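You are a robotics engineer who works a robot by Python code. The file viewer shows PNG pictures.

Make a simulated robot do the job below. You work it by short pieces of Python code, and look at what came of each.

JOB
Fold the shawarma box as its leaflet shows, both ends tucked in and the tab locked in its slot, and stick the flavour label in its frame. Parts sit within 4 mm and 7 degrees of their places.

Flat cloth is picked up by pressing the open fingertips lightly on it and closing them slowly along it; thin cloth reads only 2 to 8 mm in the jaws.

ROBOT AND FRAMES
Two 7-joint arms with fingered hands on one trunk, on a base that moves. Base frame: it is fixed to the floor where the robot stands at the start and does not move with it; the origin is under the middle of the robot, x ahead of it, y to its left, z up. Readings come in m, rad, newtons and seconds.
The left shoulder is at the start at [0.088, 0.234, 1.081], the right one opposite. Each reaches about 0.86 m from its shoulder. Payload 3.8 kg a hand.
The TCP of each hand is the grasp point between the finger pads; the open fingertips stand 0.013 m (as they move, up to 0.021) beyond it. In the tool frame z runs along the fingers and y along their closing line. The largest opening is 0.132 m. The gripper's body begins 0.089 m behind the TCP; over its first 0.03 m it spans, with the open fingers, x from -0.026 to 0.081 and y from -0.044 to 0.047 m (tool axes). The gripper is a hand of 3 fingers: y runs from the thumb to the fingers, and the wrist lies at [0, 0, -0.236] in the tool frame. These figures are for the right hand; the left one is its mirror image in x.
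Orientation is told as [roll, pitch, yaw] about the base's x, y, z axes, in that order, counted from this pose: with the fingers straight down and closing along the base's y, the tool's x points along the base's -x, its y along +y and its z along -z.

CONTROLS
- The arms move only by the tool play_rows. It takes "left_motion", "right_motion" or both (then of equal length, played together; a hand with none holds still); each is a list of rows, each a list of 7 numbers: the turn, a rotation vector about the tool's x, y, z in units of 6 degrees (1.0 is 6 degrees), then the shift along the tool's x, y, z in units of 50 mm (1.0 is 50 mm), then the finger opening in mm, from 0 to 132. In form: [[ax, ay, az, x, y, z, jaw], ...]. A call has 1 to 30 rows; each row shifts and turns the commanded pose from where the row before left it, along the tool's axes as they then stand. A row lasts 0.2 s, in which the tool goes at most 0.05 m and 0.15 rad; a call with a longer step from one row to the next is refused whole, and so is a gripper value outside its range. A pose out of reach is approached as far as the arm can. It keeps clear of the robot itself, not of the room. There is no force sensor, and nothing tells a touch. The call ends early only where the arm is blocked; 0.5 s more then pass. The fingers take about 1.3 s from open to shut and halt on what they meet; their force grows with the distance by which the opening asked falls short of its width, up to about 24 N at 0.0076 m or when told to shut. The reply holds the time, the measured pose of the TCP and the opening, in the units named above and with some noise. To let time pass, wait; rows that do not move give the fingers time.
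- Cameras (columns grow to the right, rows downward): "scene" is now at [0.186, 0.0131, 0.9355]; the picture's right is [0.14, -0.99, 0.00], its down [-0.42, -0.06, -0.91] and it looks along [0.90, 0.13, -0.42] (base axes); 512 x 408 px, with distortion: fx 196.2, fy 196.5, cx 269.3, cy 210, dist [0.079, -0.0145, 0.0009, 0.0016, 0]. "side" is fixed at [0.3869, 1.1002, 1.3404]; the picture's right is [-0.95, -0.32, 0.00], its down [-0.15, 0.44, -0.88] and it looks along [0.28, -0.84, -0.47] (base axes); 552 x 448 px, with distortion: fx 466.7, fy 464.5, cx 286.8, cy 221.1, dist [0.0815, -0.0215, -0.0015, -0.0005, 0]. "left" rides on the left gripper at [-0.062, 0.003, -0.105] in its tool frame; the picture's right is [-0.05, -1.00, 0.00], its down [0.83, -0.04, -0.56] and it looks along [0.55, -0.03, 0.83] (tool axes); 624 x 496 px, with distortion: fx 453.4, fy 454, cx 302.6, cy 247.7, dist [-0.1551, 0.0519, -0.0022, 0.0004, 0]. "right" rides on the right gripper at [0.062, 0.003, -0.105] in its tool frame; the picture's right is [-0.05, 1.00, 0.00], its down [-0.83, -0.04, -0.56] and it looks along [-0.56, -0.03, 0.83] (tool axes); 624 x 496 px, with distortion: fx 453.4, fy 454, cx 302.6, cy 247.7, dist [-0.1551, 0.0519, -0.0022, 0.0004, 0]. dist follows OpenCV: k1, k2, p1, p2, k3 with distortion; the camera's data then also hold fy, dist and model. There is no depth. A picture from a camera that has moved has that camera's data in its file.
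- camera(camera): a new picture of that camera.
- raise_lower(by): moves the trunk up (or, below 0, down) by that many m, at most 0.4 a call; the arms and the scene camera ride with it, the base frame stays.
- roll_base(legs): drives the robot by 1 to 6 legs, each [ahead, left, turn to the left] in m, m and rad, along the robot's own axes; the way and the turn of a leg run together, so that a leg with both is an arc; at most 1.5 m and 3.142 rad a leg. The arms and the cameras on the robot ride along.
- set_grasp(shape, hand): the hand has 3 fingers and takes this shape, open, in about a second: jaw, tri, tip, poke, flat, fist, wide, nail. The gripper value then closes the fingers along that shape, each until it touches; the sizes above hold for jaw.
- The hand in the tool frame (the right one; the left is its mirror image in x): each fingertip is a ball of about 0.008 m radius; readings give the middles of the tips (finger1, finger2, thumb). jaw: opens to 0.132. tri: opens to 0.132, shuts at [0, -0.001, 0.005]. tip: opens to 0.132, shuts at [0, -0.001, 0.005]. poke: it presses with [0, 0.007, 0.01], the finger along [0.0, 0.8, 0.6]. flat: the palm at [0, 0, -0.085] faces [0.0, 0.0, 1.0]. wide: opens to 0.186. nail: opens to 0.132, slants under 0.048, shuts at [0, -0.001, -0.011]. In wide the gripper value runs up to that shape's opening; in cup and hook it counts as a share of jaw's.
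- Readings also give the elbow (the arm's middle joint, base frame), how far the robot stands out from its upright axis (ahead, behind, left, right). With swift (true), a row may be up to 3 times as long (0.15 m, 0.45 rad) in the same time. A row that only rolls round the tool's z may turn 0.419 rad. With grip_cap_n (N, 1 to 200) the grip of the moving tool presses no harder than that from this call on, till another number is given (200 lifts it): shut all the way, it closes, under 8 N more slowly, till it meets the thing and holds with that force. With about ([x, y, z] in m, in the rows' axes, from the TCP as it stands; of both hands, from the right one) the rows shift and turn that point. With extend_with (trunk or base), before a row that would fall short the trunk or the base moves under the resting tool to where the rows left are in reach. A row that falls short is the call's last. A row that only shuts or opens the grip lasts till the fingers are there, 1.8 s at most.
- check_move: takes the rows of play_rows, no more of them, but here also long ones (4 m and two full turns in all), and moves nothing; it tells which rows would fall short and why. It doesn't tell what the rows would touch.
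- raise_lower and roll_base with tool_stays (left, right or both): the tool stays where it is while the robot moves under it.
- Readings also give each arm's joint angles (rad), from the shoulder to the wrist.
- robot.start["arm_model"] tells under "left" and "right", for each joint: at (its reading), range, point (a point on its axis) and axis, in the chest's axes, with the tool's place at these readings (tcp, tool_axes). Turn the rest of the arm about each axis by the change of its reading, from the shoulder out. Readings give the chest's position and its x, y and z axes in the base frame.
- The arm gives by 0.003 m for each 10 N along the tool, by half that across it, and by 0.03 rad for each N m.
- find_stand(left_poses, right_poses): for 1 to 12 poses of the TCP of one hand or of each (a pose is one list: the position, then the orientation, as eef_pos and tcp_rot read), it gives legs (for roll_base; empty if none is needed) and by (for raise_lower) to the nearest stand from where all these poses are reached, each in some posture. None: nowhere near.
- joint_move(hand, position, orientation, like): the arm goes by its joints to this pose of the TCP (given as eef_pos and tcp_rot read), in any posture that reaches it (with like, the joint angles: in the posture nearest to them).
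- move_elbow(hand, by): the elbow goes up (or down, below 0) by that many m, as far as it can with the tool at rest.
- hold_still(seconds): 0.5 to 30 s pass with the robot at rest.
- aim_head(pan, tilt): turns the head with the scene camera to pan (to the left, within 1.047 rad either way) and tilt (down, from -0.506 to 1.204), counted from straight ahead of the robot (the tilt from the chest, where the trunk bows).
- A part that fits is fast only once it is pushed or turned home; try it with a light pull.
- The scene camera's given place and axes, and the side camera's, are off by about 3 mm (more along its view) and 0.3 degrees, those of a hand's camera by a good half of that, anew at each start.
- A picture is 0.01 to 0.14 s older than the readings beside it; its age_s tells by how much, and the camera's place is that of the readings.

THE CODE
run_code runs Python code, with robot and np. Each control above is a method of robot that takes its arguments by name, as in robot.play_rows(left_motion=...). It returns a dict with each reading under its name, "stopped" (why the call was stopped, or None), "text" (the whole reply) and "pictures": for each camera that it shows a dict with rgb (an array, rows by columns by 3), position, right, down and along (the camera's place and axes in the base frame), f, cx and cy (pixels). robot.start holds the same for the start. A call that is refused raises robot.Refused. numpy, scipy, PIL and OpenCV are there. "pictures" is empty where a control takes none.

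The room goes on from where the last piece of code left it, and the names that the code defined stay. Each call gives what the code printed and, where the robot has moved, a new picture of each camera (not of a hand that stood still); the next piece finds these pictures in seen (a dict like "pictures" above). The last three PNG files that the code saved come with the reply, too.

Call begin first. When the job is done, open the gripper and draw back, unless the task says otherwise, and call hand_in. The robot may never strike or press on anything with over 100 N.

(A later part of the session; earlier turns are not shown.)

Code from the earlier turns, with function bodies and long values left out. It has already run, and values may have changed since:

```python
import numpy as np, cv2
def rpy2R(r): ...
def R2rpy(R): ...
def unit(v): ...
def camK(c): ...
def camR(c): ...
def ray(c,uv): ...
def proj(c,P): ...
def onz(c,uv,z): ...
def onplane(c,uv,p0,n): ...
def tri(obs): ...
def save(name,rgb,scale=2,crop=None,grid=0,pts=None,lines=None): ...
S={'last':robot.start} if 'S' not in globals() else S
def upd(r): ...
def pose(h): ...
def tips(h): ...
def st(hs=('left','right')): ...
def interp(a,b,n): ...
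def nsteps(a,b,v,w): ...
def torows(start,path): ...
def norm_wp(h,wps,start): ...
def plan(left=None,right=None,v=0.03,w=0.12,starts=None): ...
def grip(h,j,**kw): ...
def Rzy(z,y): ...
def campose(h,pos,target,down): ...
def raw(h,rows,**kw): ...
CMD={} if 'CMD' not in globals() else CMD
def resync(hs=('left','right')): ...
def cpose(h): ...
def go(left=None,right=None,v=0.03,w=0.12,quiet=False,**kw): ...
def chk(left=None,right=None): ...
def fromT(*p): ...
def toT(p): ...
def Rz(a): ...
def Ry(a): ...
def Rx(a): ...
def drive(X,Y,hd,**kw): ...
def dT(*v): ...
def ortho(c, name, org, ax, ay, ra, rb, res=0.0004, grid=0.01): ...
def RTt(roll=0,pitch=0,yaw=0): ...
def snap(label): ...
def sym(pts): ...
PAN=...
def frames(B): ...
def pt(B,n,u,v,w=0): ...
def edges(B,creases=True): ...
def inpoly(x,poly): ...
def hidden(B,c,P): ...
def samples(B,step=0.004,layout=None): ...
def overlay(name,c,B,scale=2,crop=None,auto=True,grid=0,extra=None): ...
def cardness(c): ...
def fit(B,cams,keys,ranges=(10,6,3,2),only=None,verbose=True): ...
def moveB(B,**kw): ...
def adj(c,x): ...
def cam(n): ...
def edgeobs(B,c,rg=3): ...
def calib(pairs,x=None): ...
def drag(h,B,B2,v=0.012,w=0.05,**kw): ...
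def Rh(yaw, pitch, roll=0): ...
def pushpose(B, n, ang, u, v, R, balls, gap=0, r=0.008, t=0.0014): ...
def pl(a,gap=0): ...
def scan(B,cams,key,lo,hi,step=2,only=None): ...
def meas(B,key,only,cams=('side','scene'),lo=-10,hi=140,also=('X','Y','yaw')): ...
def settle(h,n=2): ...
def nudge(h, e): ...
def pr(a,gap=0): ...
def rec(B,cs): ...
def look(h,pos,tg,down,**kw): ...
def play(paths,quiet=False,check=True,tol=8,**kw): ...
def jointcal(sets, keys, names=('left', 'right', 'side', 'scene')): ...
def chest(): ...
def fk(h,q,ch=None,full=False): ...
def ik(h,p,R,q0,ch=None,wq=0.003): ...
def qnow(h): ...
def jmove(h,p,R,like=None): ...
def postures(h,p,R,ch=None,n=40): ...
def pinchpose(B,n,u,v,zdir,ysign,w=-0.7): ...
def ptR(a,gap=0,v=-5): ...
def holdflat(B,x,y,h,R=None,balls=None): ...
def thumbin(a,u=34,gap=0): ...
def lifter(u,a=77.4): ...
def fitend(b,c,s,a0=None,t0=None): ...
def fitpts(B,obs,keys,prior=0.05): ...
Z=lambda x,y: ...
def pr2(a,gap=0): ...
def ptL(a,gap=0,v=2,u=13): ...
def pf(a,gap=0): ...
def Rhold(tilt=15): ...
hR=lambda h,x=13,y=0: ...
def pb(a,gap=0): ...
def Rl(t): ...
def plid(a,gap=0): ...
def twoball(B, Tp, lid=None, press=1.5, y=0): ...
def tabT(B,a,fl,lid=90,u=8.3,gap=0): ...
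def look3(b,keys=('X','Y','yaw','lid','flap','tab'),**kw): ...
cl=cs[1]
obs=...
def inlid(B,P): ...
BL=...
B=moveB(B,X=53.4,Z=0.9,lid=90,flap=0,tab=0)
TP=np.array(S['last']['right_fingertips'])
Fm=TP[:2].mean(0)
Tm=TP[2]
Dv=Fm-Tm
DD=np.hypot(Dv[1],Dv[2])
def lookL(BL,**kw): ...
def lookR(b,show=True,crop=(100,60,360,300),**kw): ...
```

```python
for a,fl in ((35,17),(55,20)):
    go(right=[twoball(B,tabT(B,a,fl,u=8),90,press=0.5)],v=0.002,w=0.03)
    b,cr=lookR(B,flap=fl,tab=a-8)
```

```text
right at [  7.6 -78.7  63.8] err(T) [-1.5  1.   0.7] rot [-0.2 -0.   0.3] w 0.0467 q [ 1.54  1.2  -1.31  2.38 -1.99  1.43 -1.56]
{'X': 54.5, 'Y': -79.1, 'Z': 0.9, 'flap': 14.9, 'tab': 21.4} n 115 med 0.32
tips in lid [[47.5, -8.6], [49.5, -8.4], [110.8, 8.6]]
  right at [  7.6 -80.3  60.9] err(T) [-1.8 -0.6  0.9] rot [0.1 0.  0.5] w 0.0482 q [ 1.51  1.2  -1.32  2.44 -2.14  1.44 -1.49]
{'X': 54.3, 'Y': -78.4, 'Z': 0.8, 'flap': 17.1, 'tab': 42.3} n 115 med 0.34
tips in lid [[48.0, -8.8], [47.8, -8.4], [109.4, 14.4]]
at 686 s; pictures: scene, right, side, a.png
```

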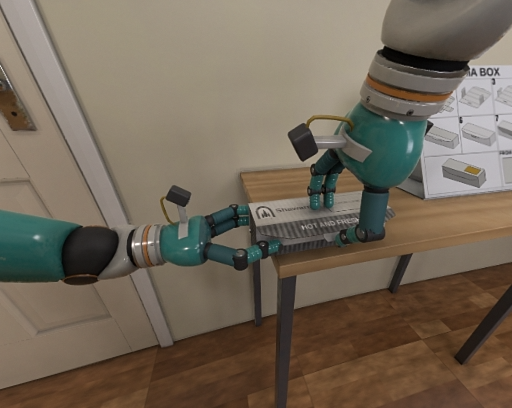

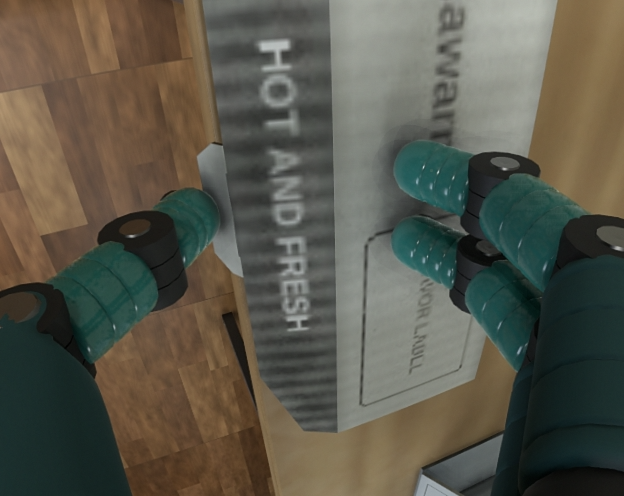

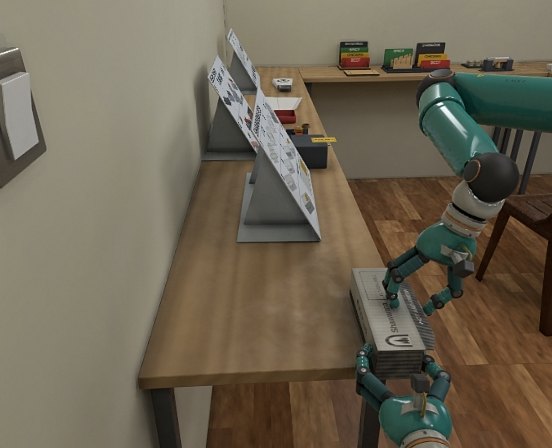

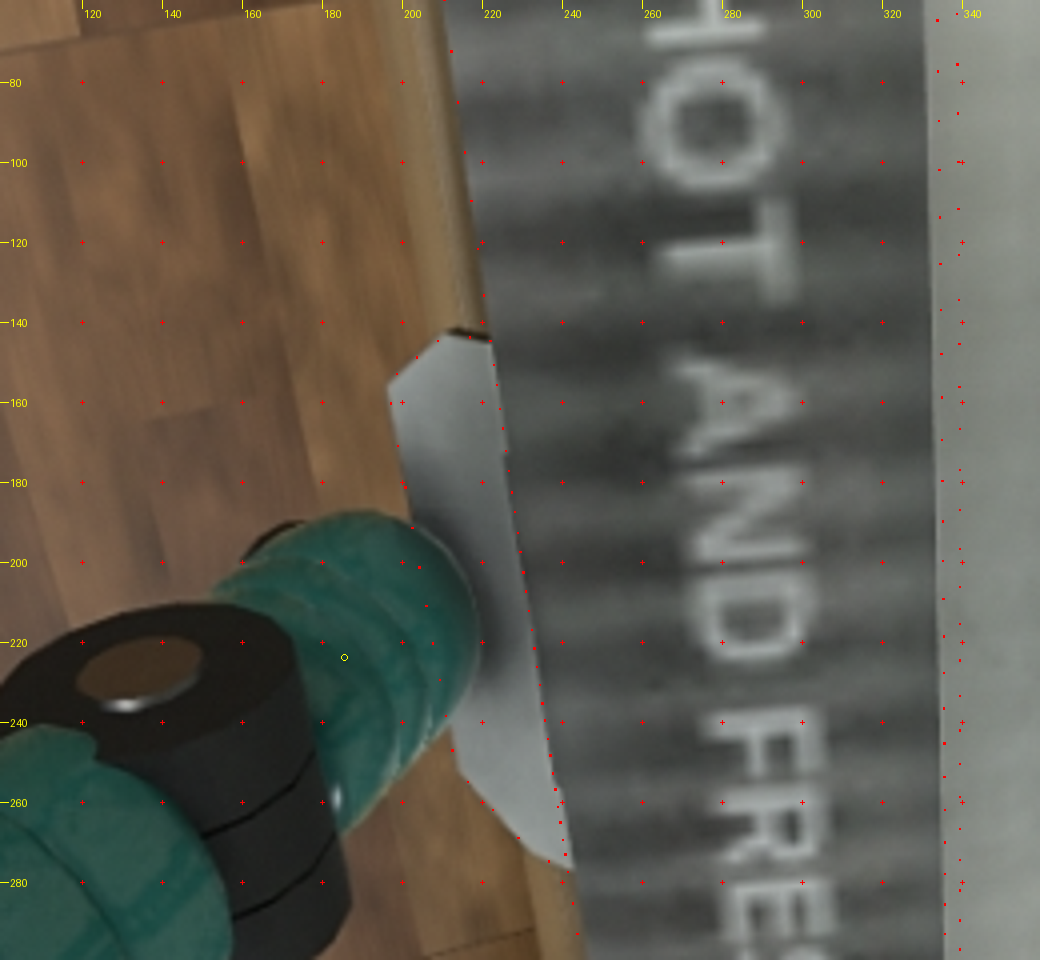

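```python
go(right=[twoball(B,tabT(B,30,10,u=8,gap=4),90,press=0.5)],v=0.003,w=0.04)
p,R=cpose('right'); go(right=[(p+[0,0,0.05],)],v=0.008)
r=upd(robot.roll_base(legs=[[-0.07,0,0]],tool_stays='both')); print(toT(pose('left')[0])*1000,toT(CMD['left'][0])*1000,toT(pose('right')[0])*1000,toT(CMD['right'][0])*1000); resync(); st()
cs=[cam(n) for n in('right','left','side','scene')]
b=fit(moveB(B,lid=69,flap=2,tab=22),cs,['X','Y','yaw','lid'],ranges=(12,8,5,3,2)); b=fit(b,cs[:1],['X','Y','lid','flap','tab'],ranges=(12,8,5,3,2)); overlay('a.png',cs[0],b,auto=False,scale=2)
```

```text
right at [  5.7 -79.   69.6] err(T) [-1.6  0.7  2. ] rot [ 0.2 -0.5  0.2] w 0.0473 q [ 1.56  1.2  -1.27  2.28 -1.8   1.43 -1.67]
  right at [  7.4 -79.4 116.8] err(T) [ 0.1  0.2 -0.8] rot [ 0.2 -0.5  0.4] w 0.0484 q [ 1.67  1.24 -1.23  2.29 -1.66  1.48 -1.7 ]
[57.0762  4.4618 24.2   ] [54.6293  5.537  23.8   ] [ 11.3266 -79.4745 116.6   ] [  7.3134 -79.6827 117.569 ]
left [0.4026, 0.5438, 0.8242] [-26.8 -89.9 -43.2] w 0.0638 jaw q [1.449, 0.572, -1.749, 1.061, 0.567, 0.949, 2.258] elb [0.1055, 0.8491, 1.0112]
right [0.3903, 0.449, 0.9166] [  7.9   0.3 -68.9] w 0.0484 jaw q [1.676, 1.161, -1.227, 2.025, -1.655, 1.478, -1.885] elb [0.3418, 0.1407, 1.163]
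t 691.7 base [-0.1124, 0.436, 0.379] chest [-0.0925, 0.4411, 1.1348] trunk [-0.432, 0.05]
{'X': 57.3, 'Y': -78.2, 'yaw': -0.1, 'lid': 70.5} n 1048 med 0.41
{'X': 57.1, 'Y': -78.7, 'lid': 71.0, 'flap': 0.1, 'tab': 29.4} n 145 med 0.26
at 692 s; pictures: scene, right, left, side, a.png
```

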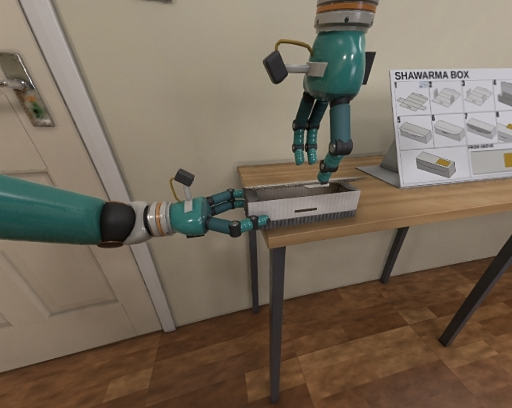

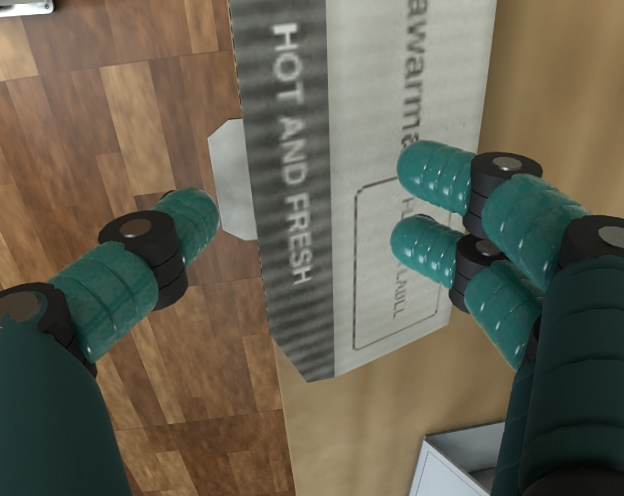

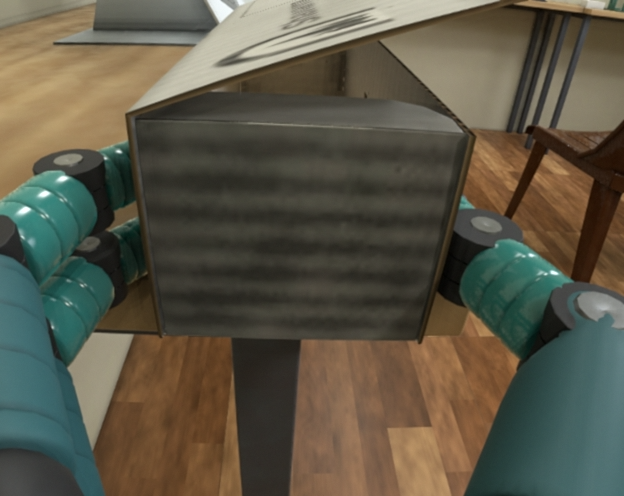

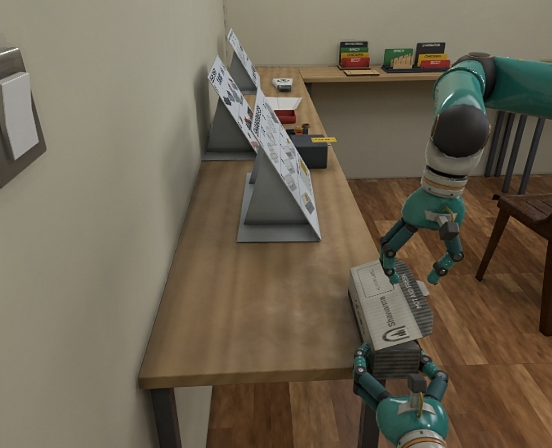

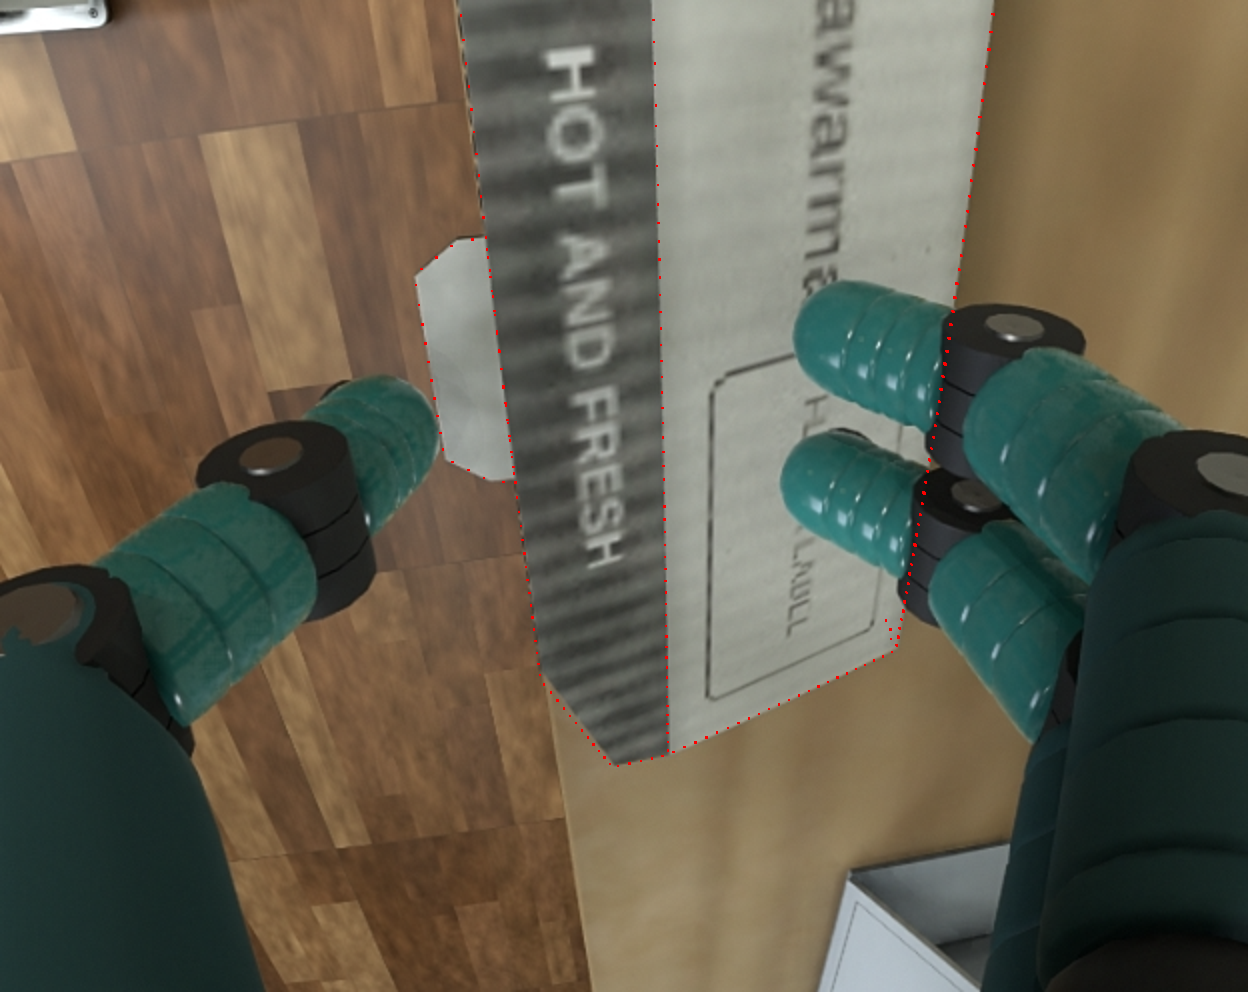

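```python
B=moveB(b,X=57.2,Y=-78.5,lid=90,flap=0,tab=0)
TP=np.array(S['last']['right_fingertips']); Fm=TP[:2].mean(0); Tm=TP[2]; Dv=Fm-Tm; DD=np.hypot(Dv[1],Dv[2]); print(DD)
go(right=[twoball(B,tabT(B,30,0,L,u=8,gap=3),L,press=pr_) for L,pr_ in ((70,-8),(71,0),(78,0),(85,0),(90,0.5))],v=0.004,w=0.05)
go(right=[twoball(B,tabT(B,a,fl,u=8),90,press=0.5) for a,fl in ((35,5),(42,12),(55,18))],v=0.002,w=0.03)
b,cr=lookR(B,flap=17,tab=45)
for a,fl in ((72,17),(88,15)):
    go(right=[twoball(B,tabT(B,a,fl,u=8),90,press=0.5)],v=0.002,w=0.03)
    b,cr=lookR(B,flap=fl-2,tab=a-10)
```

```text
0.06510491532902872
  right at [ 13.6 -78.6  72.6] err(T) [0.7 0.1 1.5] rot [-0.2 -0.1  0.1] w 0.0478 q [ 1.61  1.09 -1.26  1.92 -1.65  1.46 -1.95]
  right at [ 12.  -79.4  62.4] err(T) [-0.9 -0.7  1.4] rot [ 0.1 -0.   0.1] w 0.0499 q [ 1.55  1.16 -1.31  2.19 -2.06  1.36 -1.68]
{'X': 58.1, 'Y': -79.2, 'Z': -0.8, 'flap': 17.7, 'tab': 41.2} n 124 med 0.33
tips in lid [[48.3, -9.7], [48.6, -9.9], [109.4, 12.2]]
  right at [ 13.2 -79.8  61.5] err(T) [-0.7 -1.1  1.7] rot [-0.  -0.3 -0.1] w 0.0475 q [ 1.54  1.16 -1.32  2.21 -2.11  1.36 -1.66]
{'X': 58.0, 'Y': -79.2, 'Z': 0.6, 'flap': 18.0, 'tab': 53.7} n 114 med 0.42
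tips in lid [[47.3, -10.0], [44.9, -10.1], [107.1, 15.3]]
  right at [ 14.3 -79.   59.9] err(T) [-1.3 -0.3  0.6] rot [-0.2  0.2  0. ] w 0.0488 q [ 1.54  1.16 -1.32  2.22 -2.13  1.36 -1.65]
{'X': 58.4, 'Y': -79.1, 'Z': 0.9, 'flap': 19.2, 'tab': 55.0} n 101 med 0.46
tips in lid [[46.3, -8.6], [43.9, -8.7], [106.1, 15.4]]
at 700 s; pictures: scene, right, left, side, a.png
```

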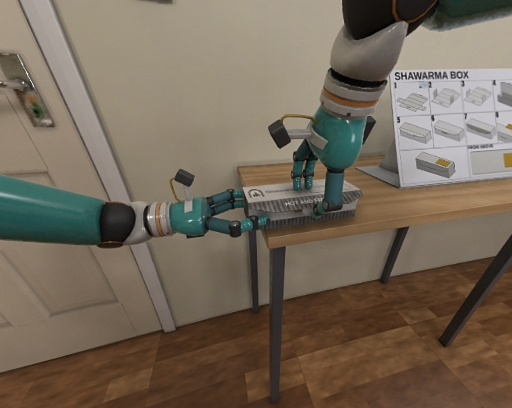

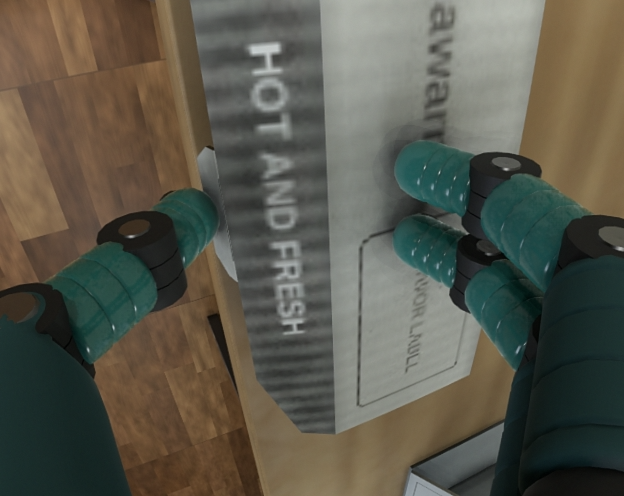

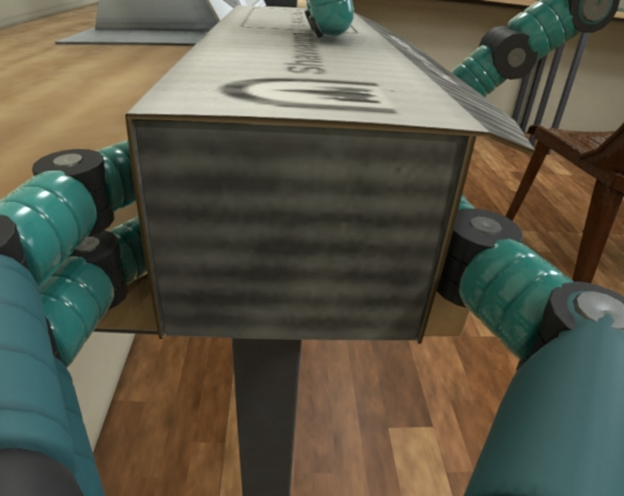

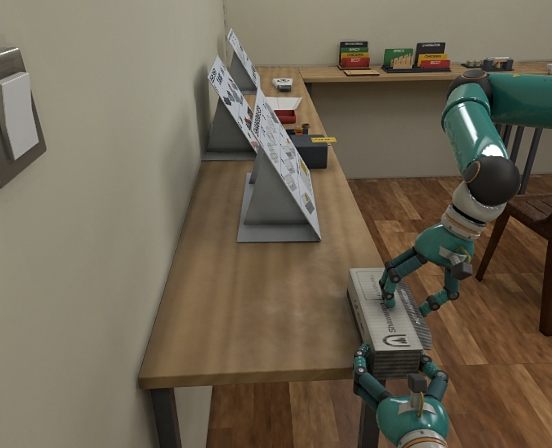

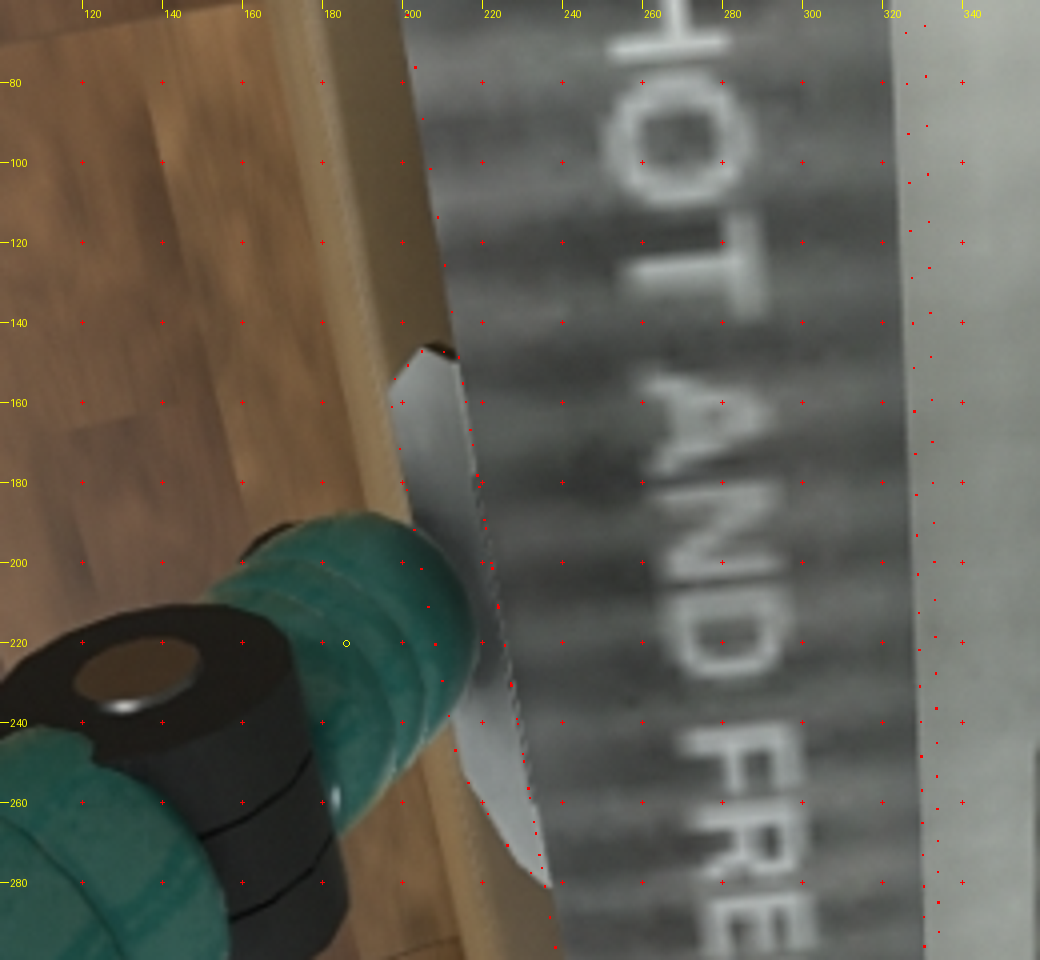

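```python
def thumb_cmd(): p,R=cpose('right'); return p+R@Tm
def uof(b):  # thumb ball in the tab's frame
    p,Q=frames(b)['tab']; return (tips('right')[2]-p)@Q*1000
print(uof(b))
def steptab(b,a,fl,u,n=3):
    u0=uof(b); T0=thumb_cmd(); cur=pt(b,'tab',u0[0],0,u0[2])
    ws=[]
    for k in range(1,n+1):
        f=k/n; bb=moveB(b,tab=b['tab']+f*(a-b['tab']),flap=b['flap']+f*(fl-b['flap']))
        ws.append(twoball(B,T0+pt(bb,'tab',u0[0]+f*(u-u0[0]),0,u0[2])-cur,90,press=0.5))
    go(right=ws,v=0.002,w=0.03)
steptab(b,78,18,8.5); b,cr=lookR(b,flap=19,tab=75); print(uof(b))
```

```text
[ 8.4764 -0.0673 -8.0482]
  right at [ 15.7 -78.6  58.5] err(T) [-1.7  0.1  0.6] rot [-0.2  0.1  0.1] w 0.0489 q [ 1.52  1.16 -1.33  2.24 -2.2   1.36 -1.61]
{'X': 57.0, 'Y': -77.4, 'Z': 1.3, 'flap': 24.0, 'tab': 79.8} n 81 med 0.4
tips in lid [[45.3, -8.7], [42.9, -8.9], [103.8, 18.2]]
[ 4.94   -1.4014 -8.7166]
at 701 s; pictures: scene, side, a.png
```

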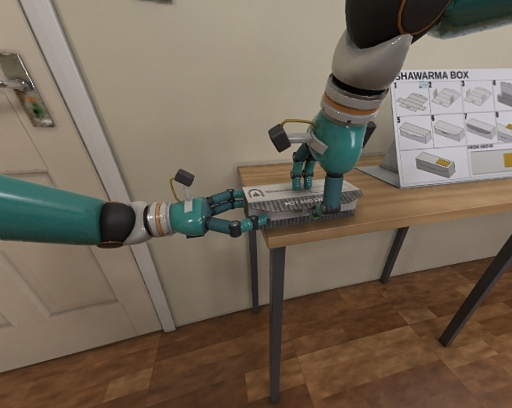

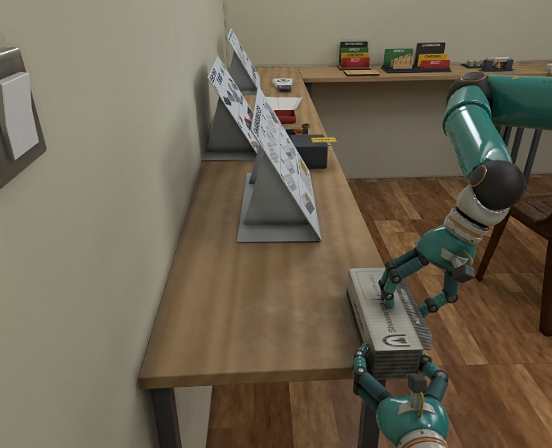

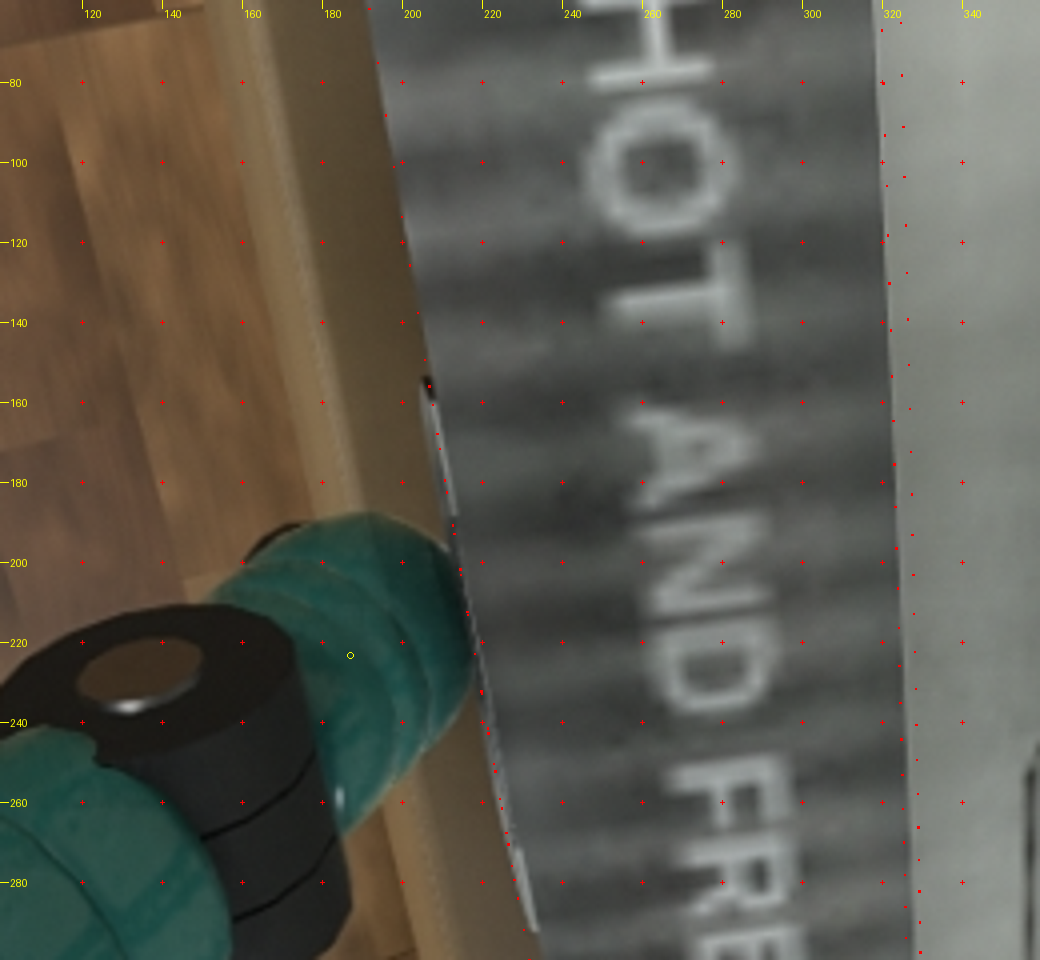

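```python
robot.hold_still(seconds=5)
T0=thumb_cmd(); p,Q=frames(moveB(B,lid=90))['lid']
go(right=[twoball(B,T0+Q@np.array([0.004,0,-0.002]),90,press=0.5),twoball(B,T0+Q@np.array([0.011,0,-0.003]),90,press=0.5)],v=0.002,w=0.03)
b,cr=lookR(b,flap=8,tab=62); print(uof(b))
```

```text
right at [  8.  -80.   60.3] err(T) [ 0.6 -1.3  0.8] rot [-0.4 -0.2 -0.1] w 0.0479 q [ 1.54  1.16 -1.32  2.24 -2.14  1.38 -1.63]
{'X': 57.5, 'Y': -77.3, 'Z': 2.2, 'flap': -1.2, 'tab': 74.8} n 131 med 0.37
tips in lid [[52.6, -9.0], [51.0, -8.6], [112.3, 15.1]]
[20.2328 -2.8839 -8.4725]
at 709 s; pictures: scene, right, side, a.png
```

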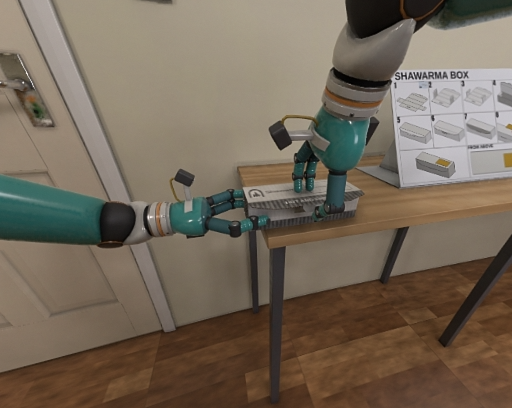

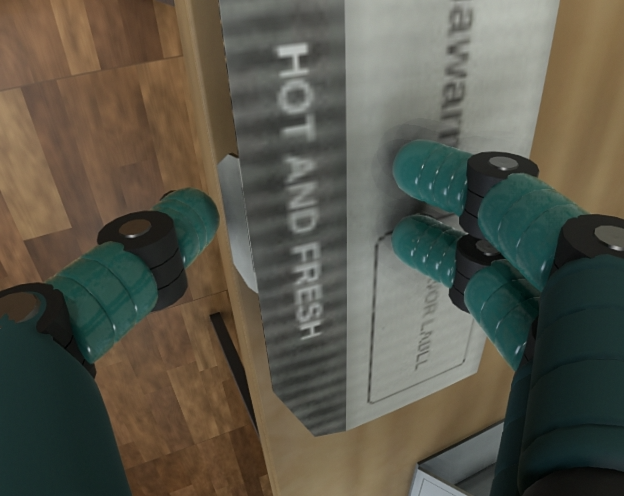

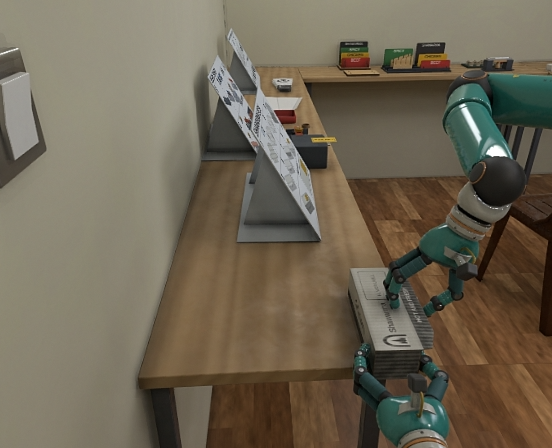

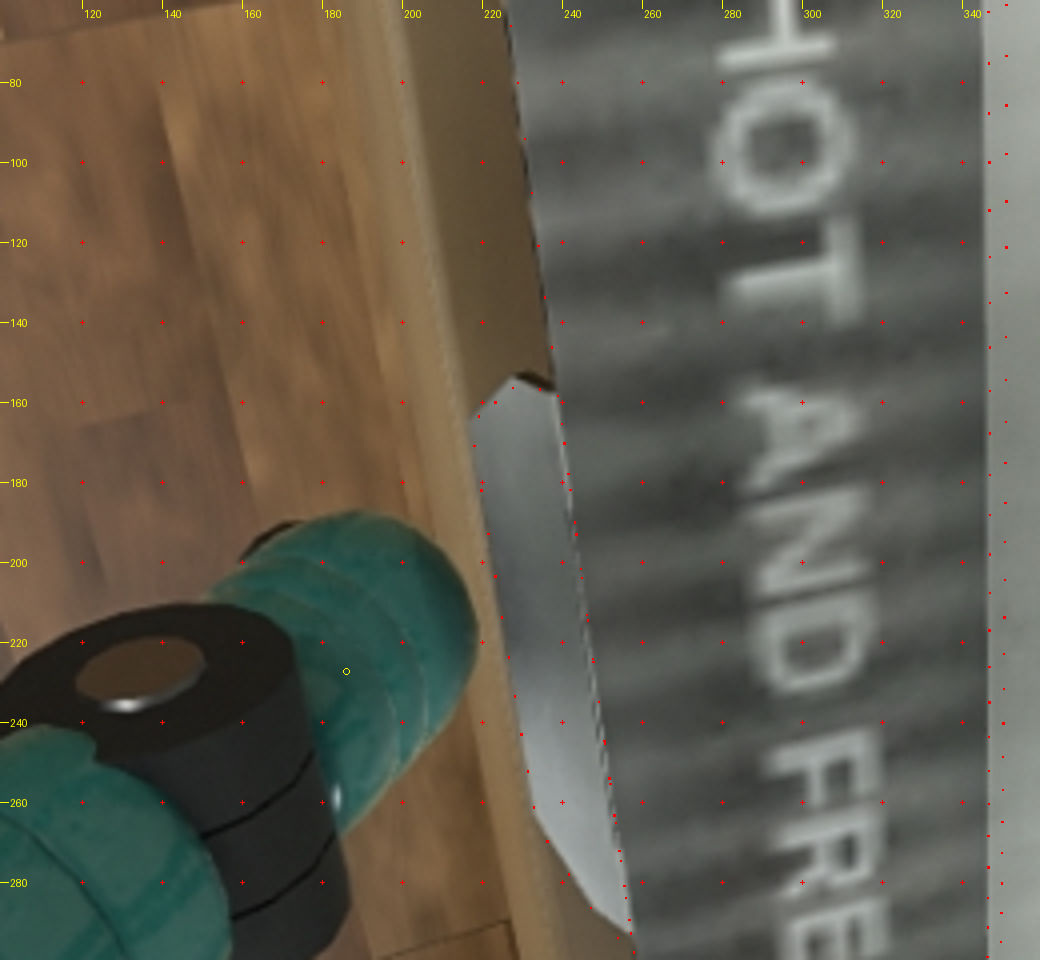

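```python
cl0=cl
def camL():
    c=dict(cl0); c['rgb']=cam('left')['rgb']; return c
def flapL(lo=-10,hi=60,lid=None,name='b.png'):
    c=camL(); b0=moveB(BL,tab=80) if lid is None else moveB(BL,tab=80,lid=lid)
    a=scan(b0,[c],'flap',lo,hi,step=1,only=['flap']); b=fit(moveB(b0,flap=a),[c],['flap'],ranges=(5,3),only=['flap'])
    overlay(name,c,b,auto=False,scale=4,crop=(380,0,624,260)); return b
bl=flapL()
```

```text
{'flap': 31.1} n 46 med 0.43
at 709 s; pictures: b.png
```

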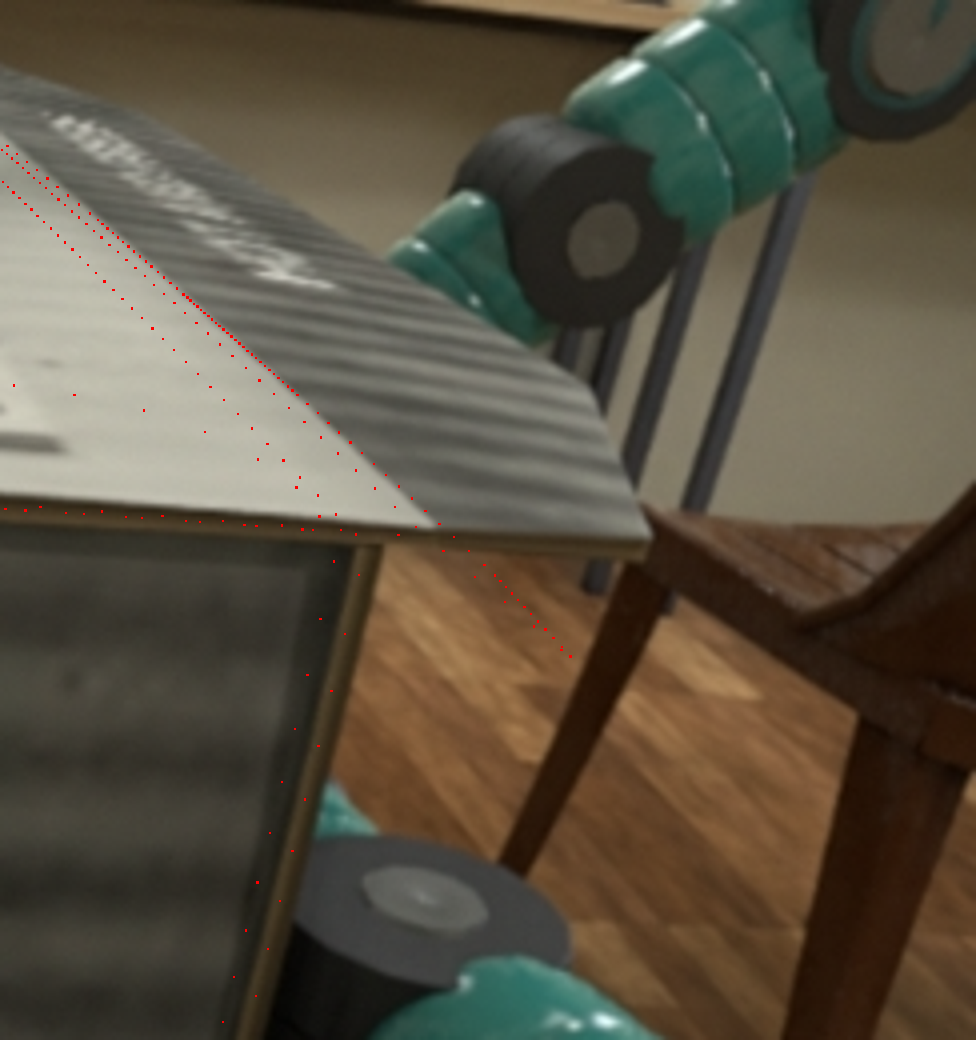

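```python
b=moveB(b,flap=5,tab=68.6,Z=0.9,X=57.8,Y=-78.5); print(uof(b))
def gothumb(pts,**kw):
    off=thumb_cmd()-tips('right')[2]; off=np.clip(off,-0.002,0.002)
    go(right=[twoball(B,q+off,90,press=0.5) for q in pts],v=0.002,w=0.03,**kw)
def tb(b,a,fl,u,gap=0): return pt(moveB(b,flap=fl,tab=a),'tab',u,0,-(8.3+gap))
gothumb([tb(b,68.6,5,11,3),tb(b,68.6,5,11,0),tb(b,80,7,9.8),tb(b,92,8,8.5),tb(b,104,9,7.3)])
cl_=camL(); save('b.png',cl_,4,(380,0,624,260),grid=20); cr=cam('right'); save('a.png',cr,4,(100,60,360,300),grid=20); print(np.round(inlid(b,tips('right')),1))
save('c.png',cam('scene'),8,(270,170,370,240))
```

```text
[ 16.0935  -1.7151 -10.0847]
  right at [ 15.2 -79.2  61.2] err(T) [-2.1 -2.3  1.4] rot [ 0.1 -0.   0.1] w 0.048 q [ 1.54  1.16 -1.31  2.2  -2.11  1.36 -1.66]
[[ 45.3  11.   -9.6]
 [ 44.3 -12.2  -9. ]
 [106.   -0.9  13.8]]
at 711 s; pictures: scene, right, side, b.png, a.png, c.png
```

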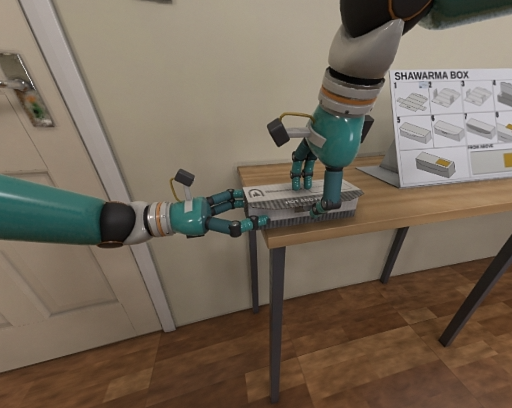

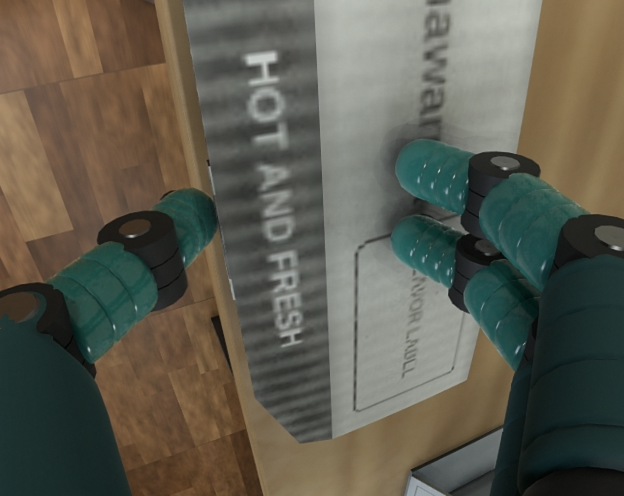

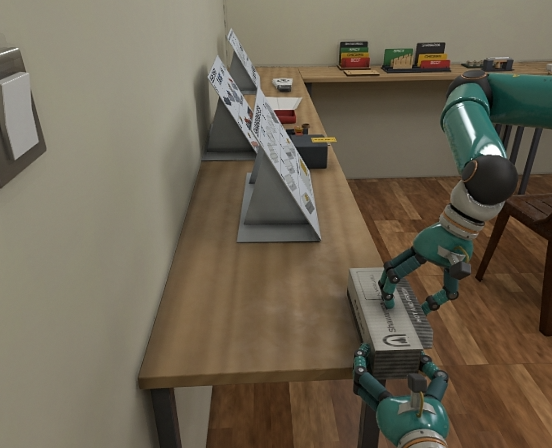

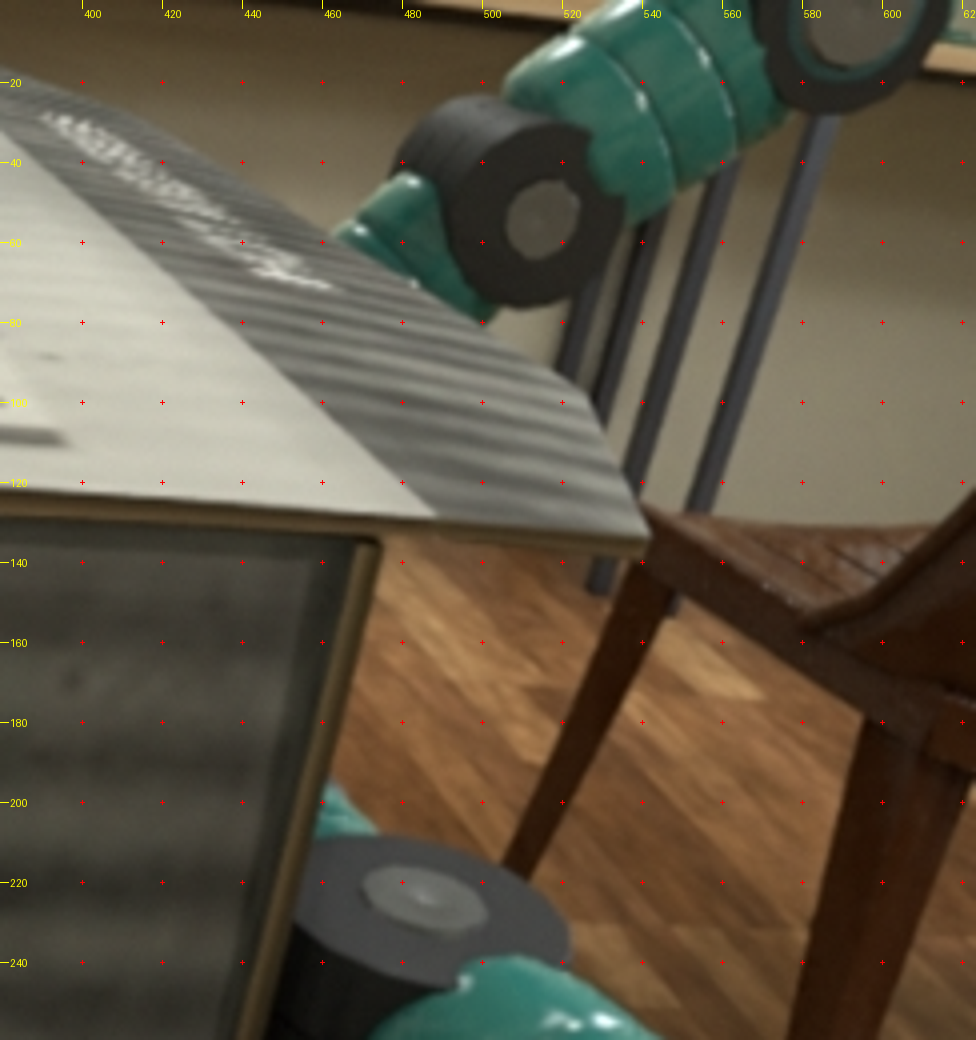

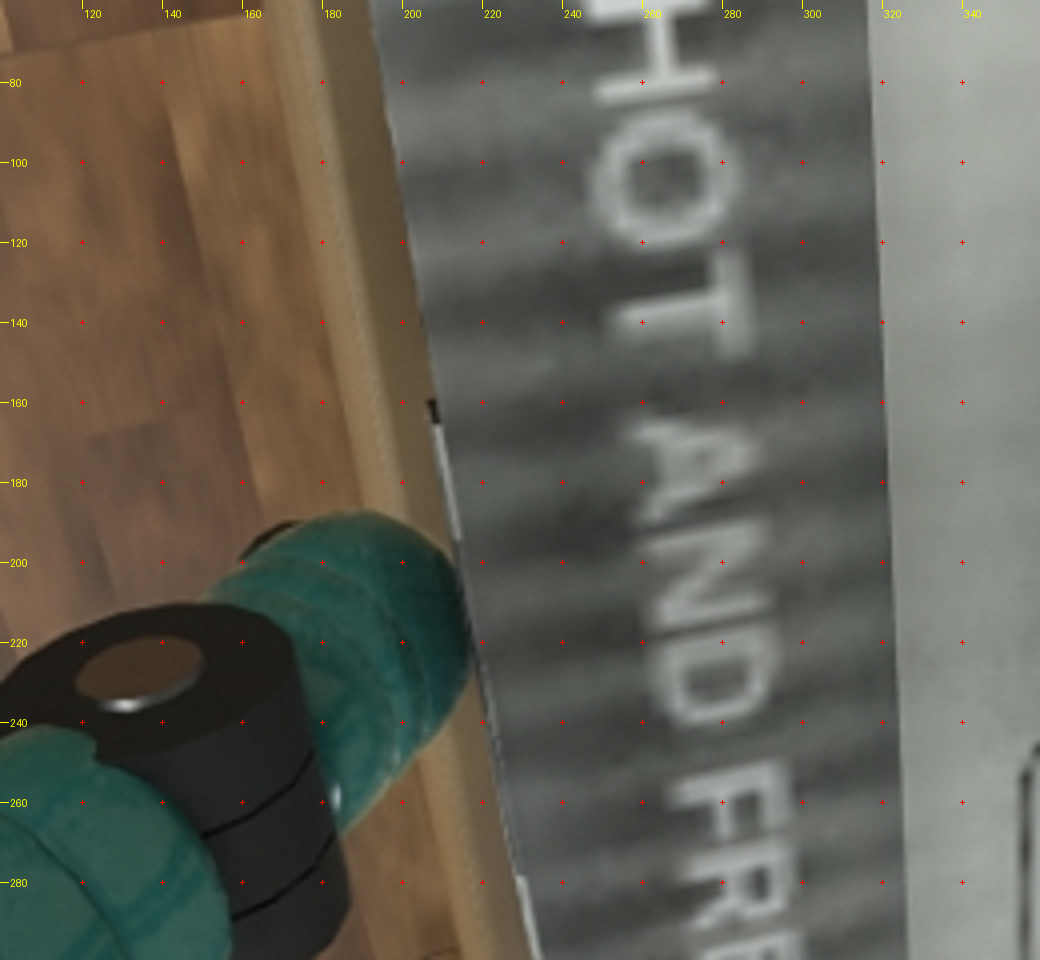

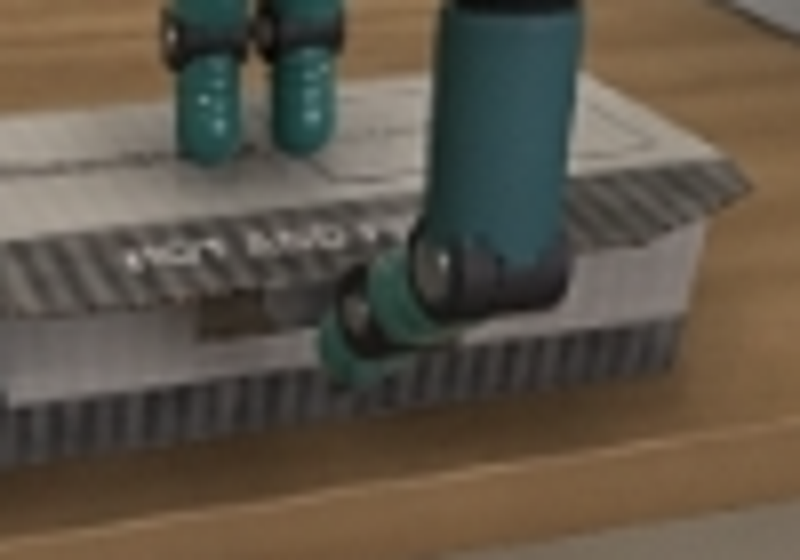

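```python
import glob
b2,cr=lookR(b,flap=8,tab=96)
save('b.png',cam('left'),1.6); save('c.png',cam('side'),3,crop=(200,100,520,330))
print(uof(b2))
```

```text
{'X': 57.6, 'Y': -79.1, 'Z': 1.3, 'flap': 13.8, 'tab': 96.0} n 106 med 0.49
tips in lid [[44.7, -9.6], [43.7, -9.0], [105.4, 13.8]]
[ 4.3032 -0.2357 -9.8761]
at 711 s; pictures: a.png, b.png, c.png
```

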